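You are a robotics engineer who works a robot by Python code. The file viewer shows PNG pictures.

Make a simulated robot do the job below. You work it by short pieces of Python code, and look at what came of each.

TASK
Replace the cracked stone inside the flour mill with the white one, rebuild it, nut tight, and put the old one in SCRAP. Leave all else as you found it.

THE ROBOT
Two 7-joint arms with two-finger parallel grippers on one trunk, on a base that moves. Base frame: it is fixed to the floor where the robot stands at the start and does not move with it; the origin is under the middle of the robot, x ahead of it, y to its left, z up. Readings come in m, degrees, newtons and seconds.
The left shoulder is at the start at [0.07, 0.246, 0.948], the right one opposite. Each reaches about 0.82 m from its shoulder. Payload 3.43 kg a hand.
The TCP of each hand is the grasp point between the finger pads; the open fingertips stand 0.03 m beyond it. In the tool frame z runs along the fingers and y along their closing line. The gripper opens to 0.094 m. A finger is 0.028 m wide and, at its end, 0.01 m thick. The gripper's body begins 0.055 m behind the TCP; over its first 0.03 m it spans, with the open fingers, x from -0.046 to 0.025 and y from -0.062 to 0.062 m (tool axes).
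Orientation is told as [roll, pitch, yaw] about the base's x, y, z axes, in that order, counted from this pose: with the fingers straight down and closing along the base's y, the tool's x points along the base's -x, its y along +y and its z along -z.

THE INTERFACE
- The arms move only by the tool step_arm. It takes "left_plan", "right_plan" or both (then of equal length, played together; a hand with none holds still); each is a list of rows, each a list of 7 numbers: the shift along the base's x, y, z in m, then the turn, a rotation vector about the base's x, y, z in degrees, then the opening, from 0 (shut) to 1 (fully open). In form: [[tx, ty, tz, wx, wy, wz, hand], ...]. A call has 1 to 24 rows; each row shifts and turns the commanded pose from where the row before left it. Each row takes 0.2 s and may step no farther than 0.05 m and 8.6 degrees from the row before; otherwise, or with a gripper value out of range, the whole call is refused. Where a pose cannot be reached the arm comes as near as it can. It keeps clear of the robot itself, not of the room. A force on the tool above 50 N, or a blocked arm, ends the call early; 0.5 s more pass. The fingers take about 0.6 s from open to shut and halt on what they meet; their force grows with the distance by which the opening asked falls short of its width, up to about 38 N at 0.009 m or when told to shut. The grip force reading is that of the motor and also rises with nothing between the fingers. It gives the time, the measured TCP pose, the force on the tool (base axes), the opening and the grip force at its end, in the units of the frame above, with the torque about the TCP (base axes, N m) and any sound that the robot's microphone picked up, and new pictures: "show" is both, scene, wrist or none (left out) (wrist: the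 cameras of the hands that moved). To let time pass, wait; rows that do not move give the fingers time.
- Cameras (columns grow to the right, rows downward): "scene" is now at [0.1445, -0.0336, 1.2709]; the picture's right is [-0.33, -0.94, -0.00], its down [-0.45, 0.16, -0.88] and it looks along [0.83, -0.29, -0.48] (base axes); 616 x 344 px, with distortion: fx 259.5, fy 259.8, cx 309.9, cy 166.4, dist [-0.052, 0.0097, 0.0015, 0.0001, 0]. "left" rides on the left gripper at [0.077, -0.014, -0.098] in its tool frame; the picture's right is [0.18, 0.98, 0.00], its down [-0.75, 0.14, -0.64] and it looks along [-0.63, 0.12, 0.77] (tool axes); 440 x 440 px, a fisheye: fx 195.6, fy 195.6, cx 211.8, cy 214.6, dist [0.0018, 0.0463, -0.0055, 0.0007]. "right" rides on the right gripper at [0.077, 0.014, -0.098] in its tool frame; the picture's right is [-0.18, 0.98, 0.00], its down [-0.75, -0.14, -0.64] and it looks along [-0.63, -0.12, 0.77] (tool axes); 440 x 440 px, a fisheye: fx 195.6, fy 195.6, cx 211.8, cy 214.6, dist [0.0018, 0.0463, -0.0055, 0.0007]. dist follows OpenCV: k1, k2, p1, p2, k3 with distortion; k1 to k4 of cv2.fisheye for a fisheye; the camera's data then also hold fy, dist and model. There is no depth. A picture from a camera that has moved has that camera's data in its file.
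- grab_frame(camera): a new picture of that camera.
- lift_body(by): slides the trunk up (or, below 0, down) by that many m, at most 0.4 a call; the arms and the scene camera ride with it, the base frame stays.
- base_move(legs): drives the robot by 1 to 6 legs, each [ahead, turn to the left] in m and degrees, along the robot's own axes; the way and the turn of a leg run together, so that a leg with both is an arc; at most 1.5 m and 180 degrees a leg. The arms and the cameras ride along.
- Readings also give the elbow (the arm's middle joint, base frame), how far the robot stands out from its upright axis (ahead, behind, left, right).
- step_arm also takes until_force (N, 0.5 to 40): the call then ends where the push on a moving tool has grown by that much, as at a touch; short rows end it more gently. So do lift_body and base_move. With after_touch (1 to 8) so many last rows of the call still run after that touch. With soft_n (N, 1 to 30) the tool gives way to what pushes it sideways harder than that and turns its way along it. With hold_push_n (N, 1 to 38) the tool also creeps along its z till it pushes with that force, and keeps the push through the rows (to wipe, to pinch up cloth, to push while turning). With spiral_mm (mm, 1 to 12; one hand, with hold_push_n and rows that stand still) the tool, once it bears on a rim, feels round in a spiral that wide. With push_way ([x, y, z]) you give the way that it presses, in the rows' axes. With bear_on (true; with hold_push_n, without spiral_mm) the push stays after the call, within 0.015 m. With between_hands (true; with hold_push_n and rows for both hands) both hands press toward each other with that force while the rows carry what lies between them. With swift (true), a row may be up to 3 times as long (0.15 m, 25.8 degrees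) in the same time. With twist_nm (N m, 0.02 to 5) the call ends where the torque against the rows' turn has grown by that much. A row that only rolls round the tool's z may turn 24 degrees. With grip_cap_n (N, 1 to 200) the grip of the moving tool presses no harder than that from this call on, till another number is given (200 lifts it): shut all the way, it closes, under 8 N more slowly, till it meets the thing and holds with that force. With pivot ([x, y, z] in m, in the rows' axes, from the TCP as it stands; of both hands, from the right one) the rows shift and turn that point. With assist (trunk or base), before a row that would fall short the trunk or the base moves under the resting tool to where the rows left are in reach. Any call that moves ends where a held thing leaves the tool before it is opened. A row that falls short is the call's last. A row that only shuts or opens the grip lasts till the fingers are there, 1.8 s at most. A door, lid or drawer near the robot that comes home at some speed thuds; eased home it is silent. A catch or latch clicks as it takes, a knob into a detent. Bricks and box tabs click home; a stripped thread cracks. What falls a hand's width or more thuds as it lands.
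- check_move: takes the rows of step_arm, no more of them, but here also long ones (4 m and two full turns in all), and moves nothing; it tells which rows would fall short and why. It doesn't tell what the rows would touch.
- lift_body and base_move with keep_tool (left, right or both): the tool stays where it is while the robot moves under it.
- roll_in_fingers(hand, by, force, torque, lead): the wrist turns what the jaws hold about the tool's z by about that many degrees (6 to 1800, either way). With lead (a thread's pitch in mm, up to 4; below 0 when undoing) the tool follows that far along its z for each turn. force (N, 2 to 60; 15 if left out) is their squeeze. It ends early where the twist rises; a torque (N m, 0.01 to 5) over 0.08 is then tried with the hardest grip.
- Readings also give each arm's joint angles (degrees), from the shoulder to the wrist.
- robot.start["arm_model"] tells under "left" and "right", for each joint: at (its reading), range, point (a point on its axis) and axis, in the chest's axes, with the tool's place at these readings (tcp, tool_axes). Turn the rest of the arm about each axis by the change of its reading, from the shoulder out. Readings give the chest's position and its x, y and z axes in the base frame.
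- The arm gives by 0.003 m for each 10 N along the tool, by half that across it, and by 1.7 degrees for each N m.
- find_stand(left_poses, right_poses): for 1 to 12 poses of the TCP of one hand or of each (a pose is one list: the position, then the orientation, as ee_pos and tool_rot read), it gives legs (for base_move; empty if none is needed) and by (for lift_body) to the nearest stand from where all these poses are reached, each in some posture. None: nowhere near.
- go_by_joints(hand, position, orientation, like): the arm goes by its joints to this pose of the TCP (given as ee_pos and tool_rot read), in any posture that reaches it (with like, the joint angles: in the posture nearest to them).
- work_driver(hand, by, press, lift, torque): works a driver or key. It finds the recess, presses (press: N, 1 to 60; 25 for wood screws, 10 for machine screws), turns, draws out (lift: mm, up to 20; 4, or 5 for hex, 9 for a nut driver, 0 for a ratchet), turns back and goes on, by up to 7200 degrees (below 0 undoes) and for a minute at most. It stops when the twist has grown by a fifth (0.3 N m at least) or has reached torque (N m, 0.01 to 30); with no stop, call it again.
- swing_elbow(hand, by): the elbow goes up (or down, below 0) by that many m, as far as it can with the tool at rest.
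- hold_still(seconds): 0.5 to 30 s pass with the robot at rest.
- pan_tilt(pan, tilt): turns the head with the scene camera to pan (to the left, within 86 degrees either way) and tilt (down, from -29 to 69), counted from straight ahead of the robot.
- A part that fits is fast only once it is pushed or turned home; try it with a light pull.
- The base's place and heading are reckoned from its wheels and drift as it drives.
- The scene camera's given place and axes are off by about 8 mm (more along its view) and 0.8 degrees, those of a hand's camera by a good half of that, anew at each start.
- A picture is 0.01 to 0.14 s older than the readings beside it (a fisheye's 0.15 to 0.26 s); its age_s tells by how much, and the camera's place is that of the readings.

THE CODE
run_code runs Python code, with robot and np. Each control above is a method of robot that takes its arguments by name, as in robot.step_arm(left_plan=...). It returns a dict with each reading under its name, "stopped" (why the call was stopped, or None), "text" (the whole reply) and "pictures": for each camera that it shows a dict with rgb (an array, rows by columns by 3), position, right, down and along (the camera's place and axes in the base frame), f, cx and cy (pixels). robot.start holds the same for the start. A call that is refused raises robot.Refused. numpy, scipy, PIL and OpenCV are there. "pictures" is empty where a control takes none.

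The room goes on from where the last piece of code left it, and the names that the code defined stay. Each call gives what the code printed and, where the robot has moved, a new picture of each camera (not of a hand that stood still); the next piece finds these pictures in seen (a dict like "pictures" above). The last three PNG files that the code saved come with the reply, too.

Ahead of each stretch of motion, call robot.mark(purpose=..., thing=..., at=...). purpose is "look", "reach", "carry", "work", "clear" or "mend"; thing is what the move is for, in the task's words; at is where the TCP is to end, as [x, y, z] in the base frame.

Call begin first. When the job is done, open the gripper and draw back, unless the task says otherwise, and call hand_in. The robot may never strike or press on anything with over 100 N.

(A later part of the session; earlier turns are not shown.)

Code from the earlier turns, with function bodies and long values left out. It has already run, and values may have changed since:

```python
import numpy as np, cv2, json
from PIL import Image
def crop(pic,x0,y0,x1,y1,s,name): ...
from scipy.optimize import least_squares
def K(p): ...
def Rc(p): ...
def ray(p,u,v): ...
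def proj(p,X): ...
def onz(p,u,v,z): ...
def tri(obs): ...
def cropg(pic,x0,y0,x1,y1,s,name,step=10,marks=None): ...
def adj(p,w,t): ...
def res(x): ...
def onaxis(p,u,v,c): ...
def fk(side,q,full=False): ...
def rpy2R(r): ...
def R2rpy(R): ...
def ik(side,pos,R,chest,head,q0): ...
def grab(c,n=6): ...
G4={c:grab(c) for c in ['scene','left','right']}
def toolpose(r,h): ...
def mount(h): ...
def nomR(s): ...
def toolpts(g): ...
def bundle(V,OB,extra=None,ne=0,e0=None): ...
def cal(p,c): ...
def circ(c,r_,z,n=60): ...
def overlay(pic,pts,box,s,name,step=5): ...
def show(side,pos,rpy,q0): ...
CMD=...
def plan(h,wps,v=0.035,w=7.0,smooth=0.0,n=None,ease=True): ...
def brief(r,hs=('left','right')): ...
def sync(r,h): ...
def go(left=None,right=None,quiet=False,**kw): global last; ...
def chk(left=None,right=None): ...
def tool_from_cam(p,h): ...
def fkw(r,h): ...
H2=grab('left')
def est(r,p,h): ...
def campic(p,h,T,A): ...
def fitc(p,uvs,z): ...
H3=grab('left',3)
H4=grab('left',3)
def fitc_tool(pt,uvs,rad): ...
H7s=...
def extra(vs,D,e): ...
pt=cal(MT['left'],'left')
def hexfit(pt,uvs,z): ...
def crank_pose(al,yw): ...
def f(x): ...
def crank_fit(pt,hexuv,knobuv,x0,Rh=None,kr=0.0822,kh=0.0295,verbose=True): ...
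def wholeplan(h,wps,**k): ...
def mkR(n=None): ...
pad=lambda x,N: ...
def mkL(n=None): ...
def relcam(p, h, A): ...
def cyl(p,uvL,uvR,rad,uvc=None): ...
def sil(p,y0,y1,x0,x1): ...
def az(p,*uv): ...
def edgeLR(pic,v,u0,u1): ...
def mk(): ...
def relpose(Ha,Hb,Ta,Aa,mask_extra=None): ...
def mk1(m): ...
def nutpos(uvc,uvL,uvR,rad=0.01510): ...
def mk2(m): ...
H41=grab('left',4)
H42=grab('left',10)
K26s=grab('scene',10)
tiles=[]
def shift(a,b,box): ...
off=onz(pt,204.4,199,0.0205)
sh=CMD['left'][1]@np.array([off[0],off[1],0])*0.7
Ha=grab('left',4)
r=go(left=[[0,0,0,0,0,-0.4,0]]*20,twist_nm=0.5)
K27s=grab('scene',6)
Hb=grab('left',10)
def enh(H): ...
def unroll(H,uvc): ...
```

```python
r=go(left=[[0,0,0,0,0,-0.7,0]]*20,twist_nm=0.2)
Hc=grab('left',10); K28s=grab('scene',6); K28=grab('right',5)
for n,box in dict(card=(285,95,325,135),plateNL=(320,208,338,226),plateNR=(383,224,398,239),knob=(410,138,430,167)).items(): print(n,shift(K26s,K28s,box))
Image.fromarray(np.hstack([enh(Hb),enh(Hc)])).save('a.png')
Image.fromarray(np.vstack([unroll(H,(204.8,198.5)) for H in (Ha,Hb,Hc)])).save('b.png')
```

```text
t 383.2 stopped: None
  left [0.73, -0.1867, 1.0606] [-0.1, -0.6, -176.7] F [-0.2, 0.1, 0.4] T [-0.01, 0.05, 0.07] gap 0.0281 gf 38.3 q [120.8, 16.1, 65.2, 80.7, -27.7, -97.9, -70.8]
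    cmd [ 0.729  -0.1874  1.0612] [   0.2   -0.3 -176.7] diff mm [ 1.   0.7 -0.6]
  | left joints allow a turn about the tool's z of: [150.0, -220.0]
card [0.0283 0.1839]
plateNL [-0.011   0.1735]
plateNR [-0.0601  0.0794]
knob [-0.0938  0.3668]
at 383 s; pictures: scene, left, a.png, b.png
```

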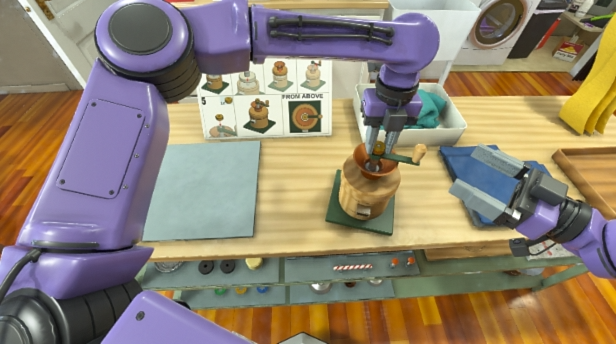

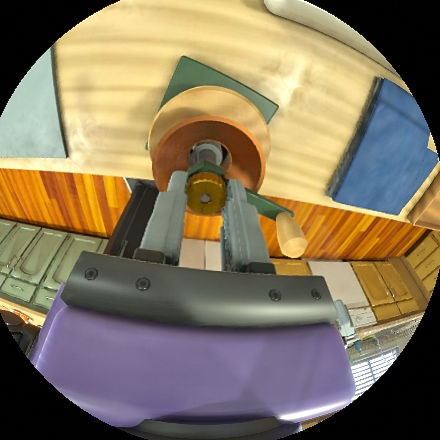

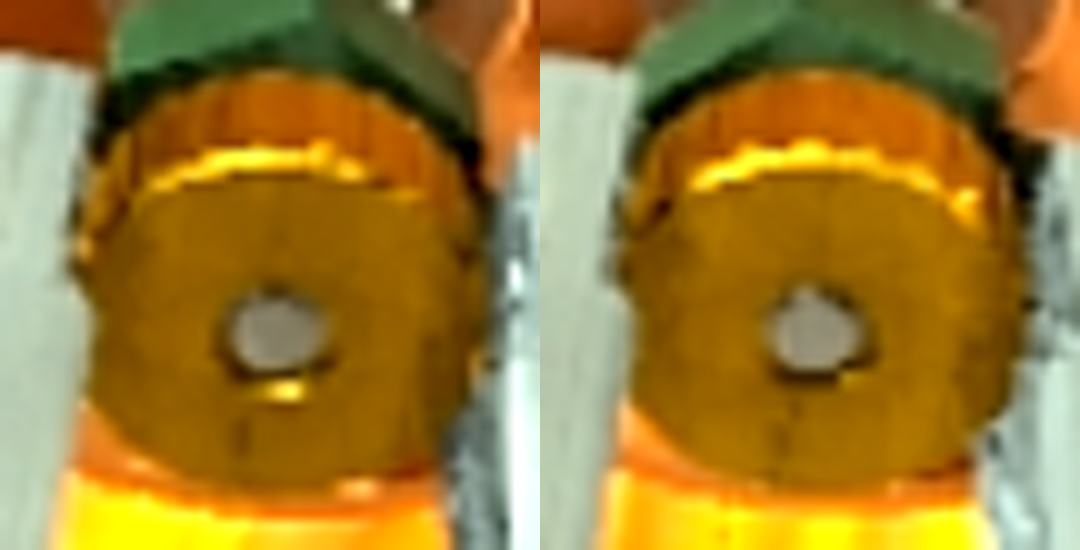

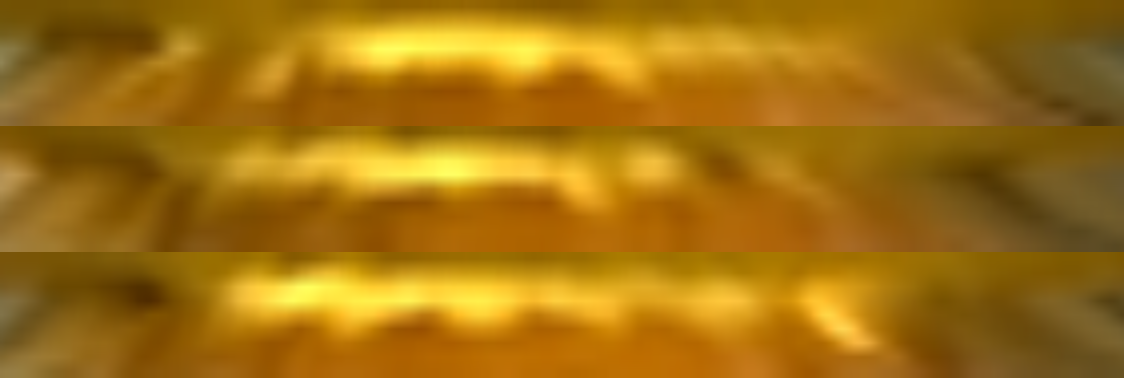

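```python
print([l for l in r['text'].split('\n') if 'sound' in l.lower() or 'heard' in l.lower()])
robot.mark(purpose="clear",thing="nut",at=[0.64,0.03,1.16])
r=go(left=[[0,0,0,0,0,0,0.55]],quiet=True)
p0=CMD['left'][0].copy()
rowsL=plan('left',[(p0+[0,0,0.065],None,0.7),([0.69,0.0,1.16],[0,0,-130],1.0)],v=0.03,w=7,smooth=0.5)
rowsR=plan('right',[(CMD['right'][0]+[-0.02,-0.07,0.03],None,1.0)],v=0.02)
N=max(len(rowsL),len(rowsR)); t=robot.check_move(left_plan=pad(rowsL,N),right_plan=pad(rowsR,N))['text']; print(t)
if t.startswith('every'):
    r=go(left=rowsL,right=rowsR)
    Fs=grab('scene',8); Fr=grab('right',5); Fl=grab('left',5)
    Image.fromarray(np.hstack([cv2.resize(x['rgb'][125:240,320:435],None,fx=5,fy=5,interpolation=cv2.INTER_CUBIC) for x in (G4['scene'],Fs)])).save('a.png')
    cropg(Fr,130,0,330,140,6,'b.png',step=10)
```

```text
[]
every row is in reach
t 386.7 stopped: None
  left [0.6896, -0.0, 1.161] [0.6, -0.1, -130.2] F [0.0, 0.0, -0.6] T [0.0, -0.02, 0.02] gap 0.0926 gf 0.0 q [155.3, 44.3, 47.9, 109.4, -13.9, -105.9, -29.0]
    cmd [ 0.69 -0.    1.16] [   0.    0. -130.] diff mm [-0.4  0.   1. ]
  right [0.5915, -0.3974, 1.1295] [28.0, -89.5, 22.0] F [-0.4, -0.6, -0.4] T [0.0, -0.02, 0.01] gap 0.0933 gf 0.1 q [64.2, 87.8, 113.0, 119.3, 11.6, -45.7, -80.6]
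    cmd [ 0.5907 -0.3993  1.13  ] [ 50. -90.   0.] diff mm [ 0.8  1.9 -0.5]
  | left joints allow a turn about the tool's z of: [200.0, -220.0]
  | right joints allow a turn about the tool's z of: [250.0, -90.0]
at 387 s; pictures: scene, right, left, a.png, b.png
```

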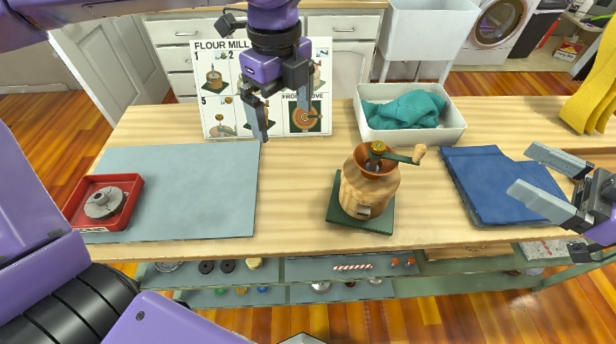

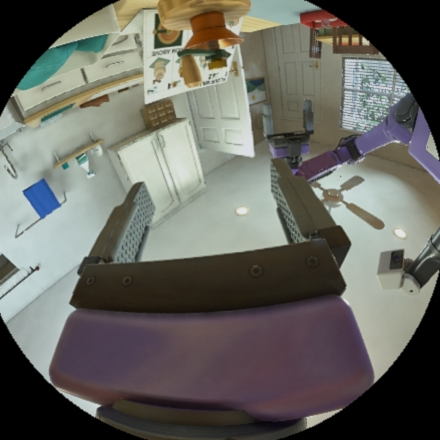

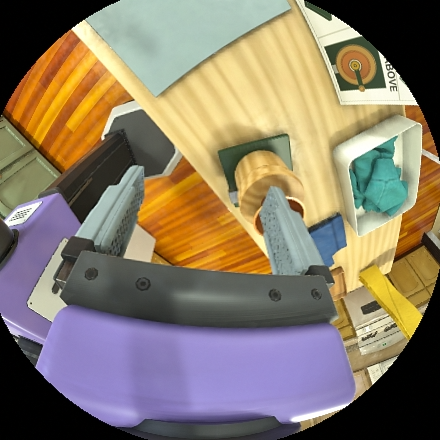

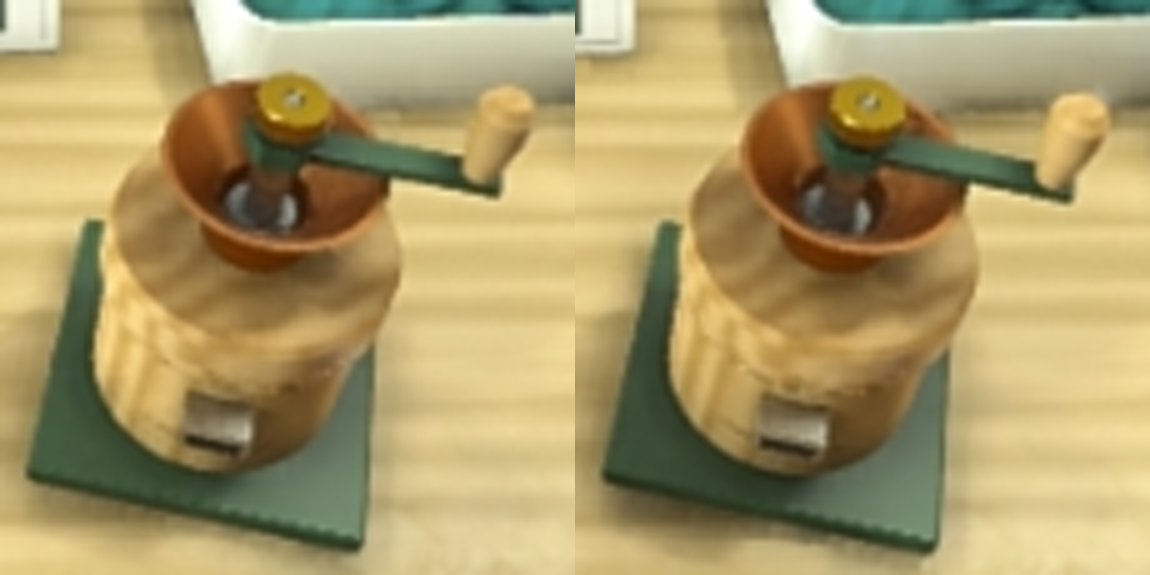

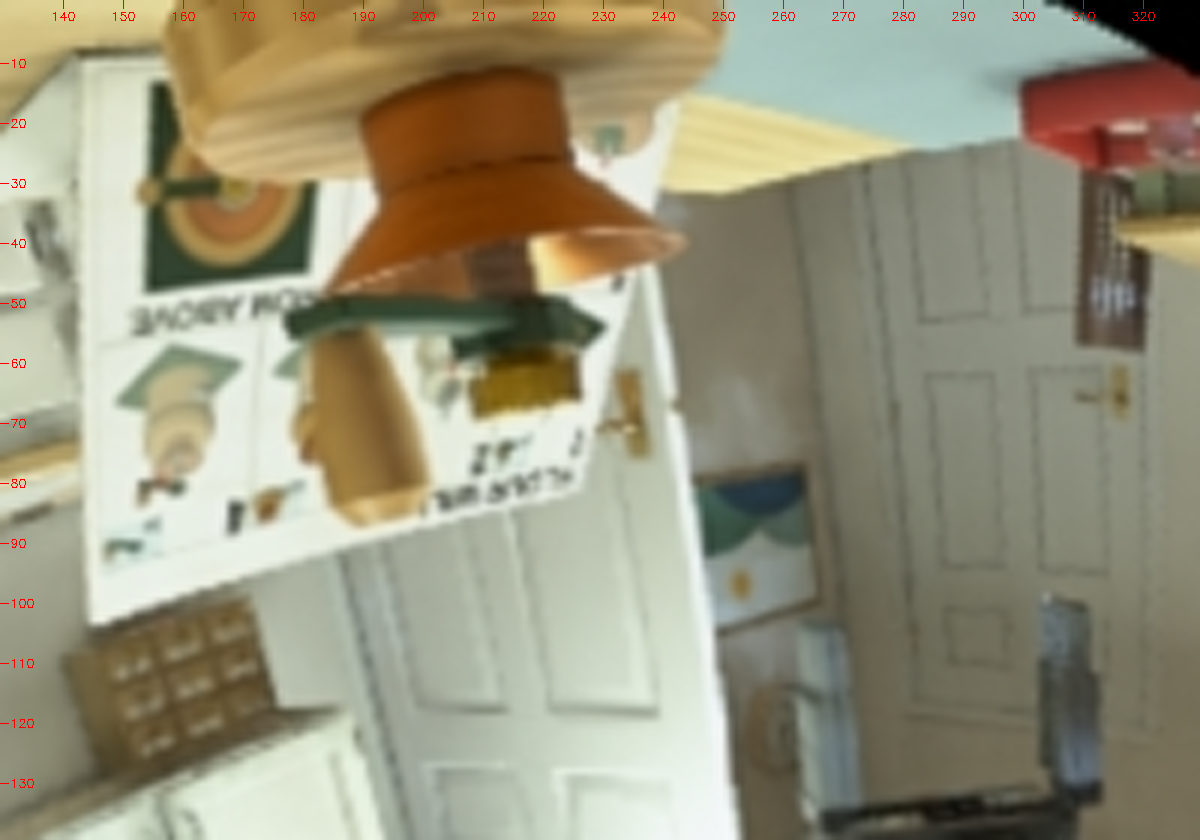

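```python
for n,box in dict(card=(200,95,232,138),plateNL=(320,208,338,226),plateNR=(383,224,398,239),nut=(369,137,388,152),hopper=(350,145,366,170),knob=(410,138,430,167),basket=(440,110,472,146),cloth=(465,205,500,232),mat=(240,225,262,245)).items(): print(n,shift(G4['scene'],Fs,box))
print('tray',shift(H7s,Fs,(125,168,148,190)))
cropg(Fs,55,160,155,245,9,'a.png',step=10)
```

```text
card [0.2639 0.5141]
plateNL [0.076  0.5444]
plateNR [-0.1478  0.2503]
nut [-0.1642  0.7283]
hopper [0.7655 0.4317]
knob [-0.3802  1.1326]
basket [0.2791 0.2134]
cloth [-0.1522  0.5218]
mat [0.2391 0.3482]
tray [0.2368 0.2333]
at 387 s; pictures: a.png
```

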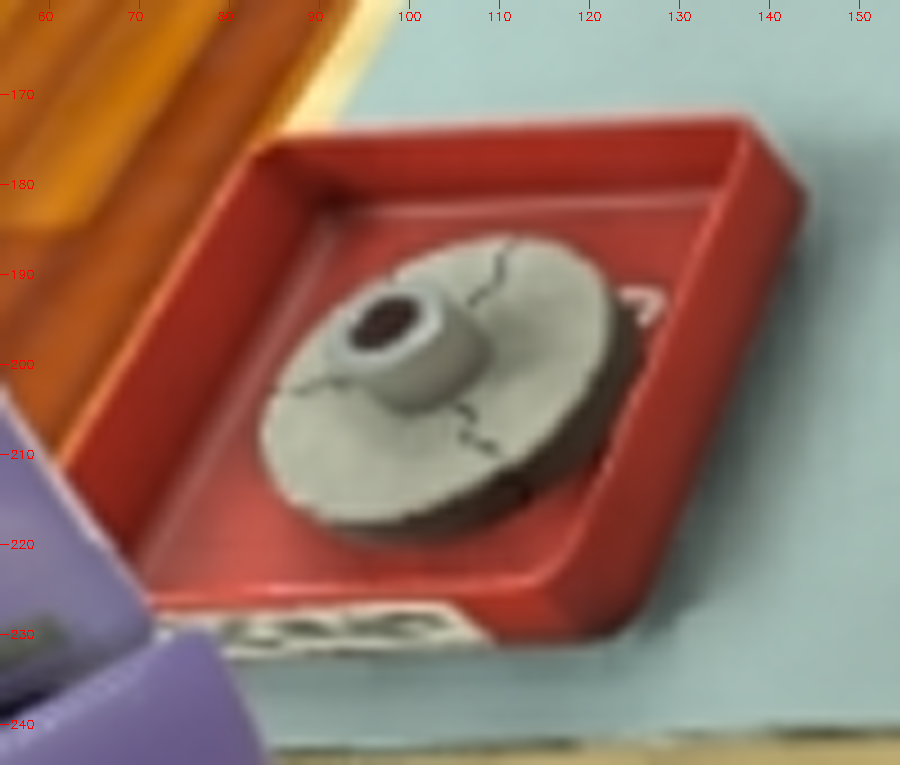

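Request:
hand_in()

```text
Handed in.
```

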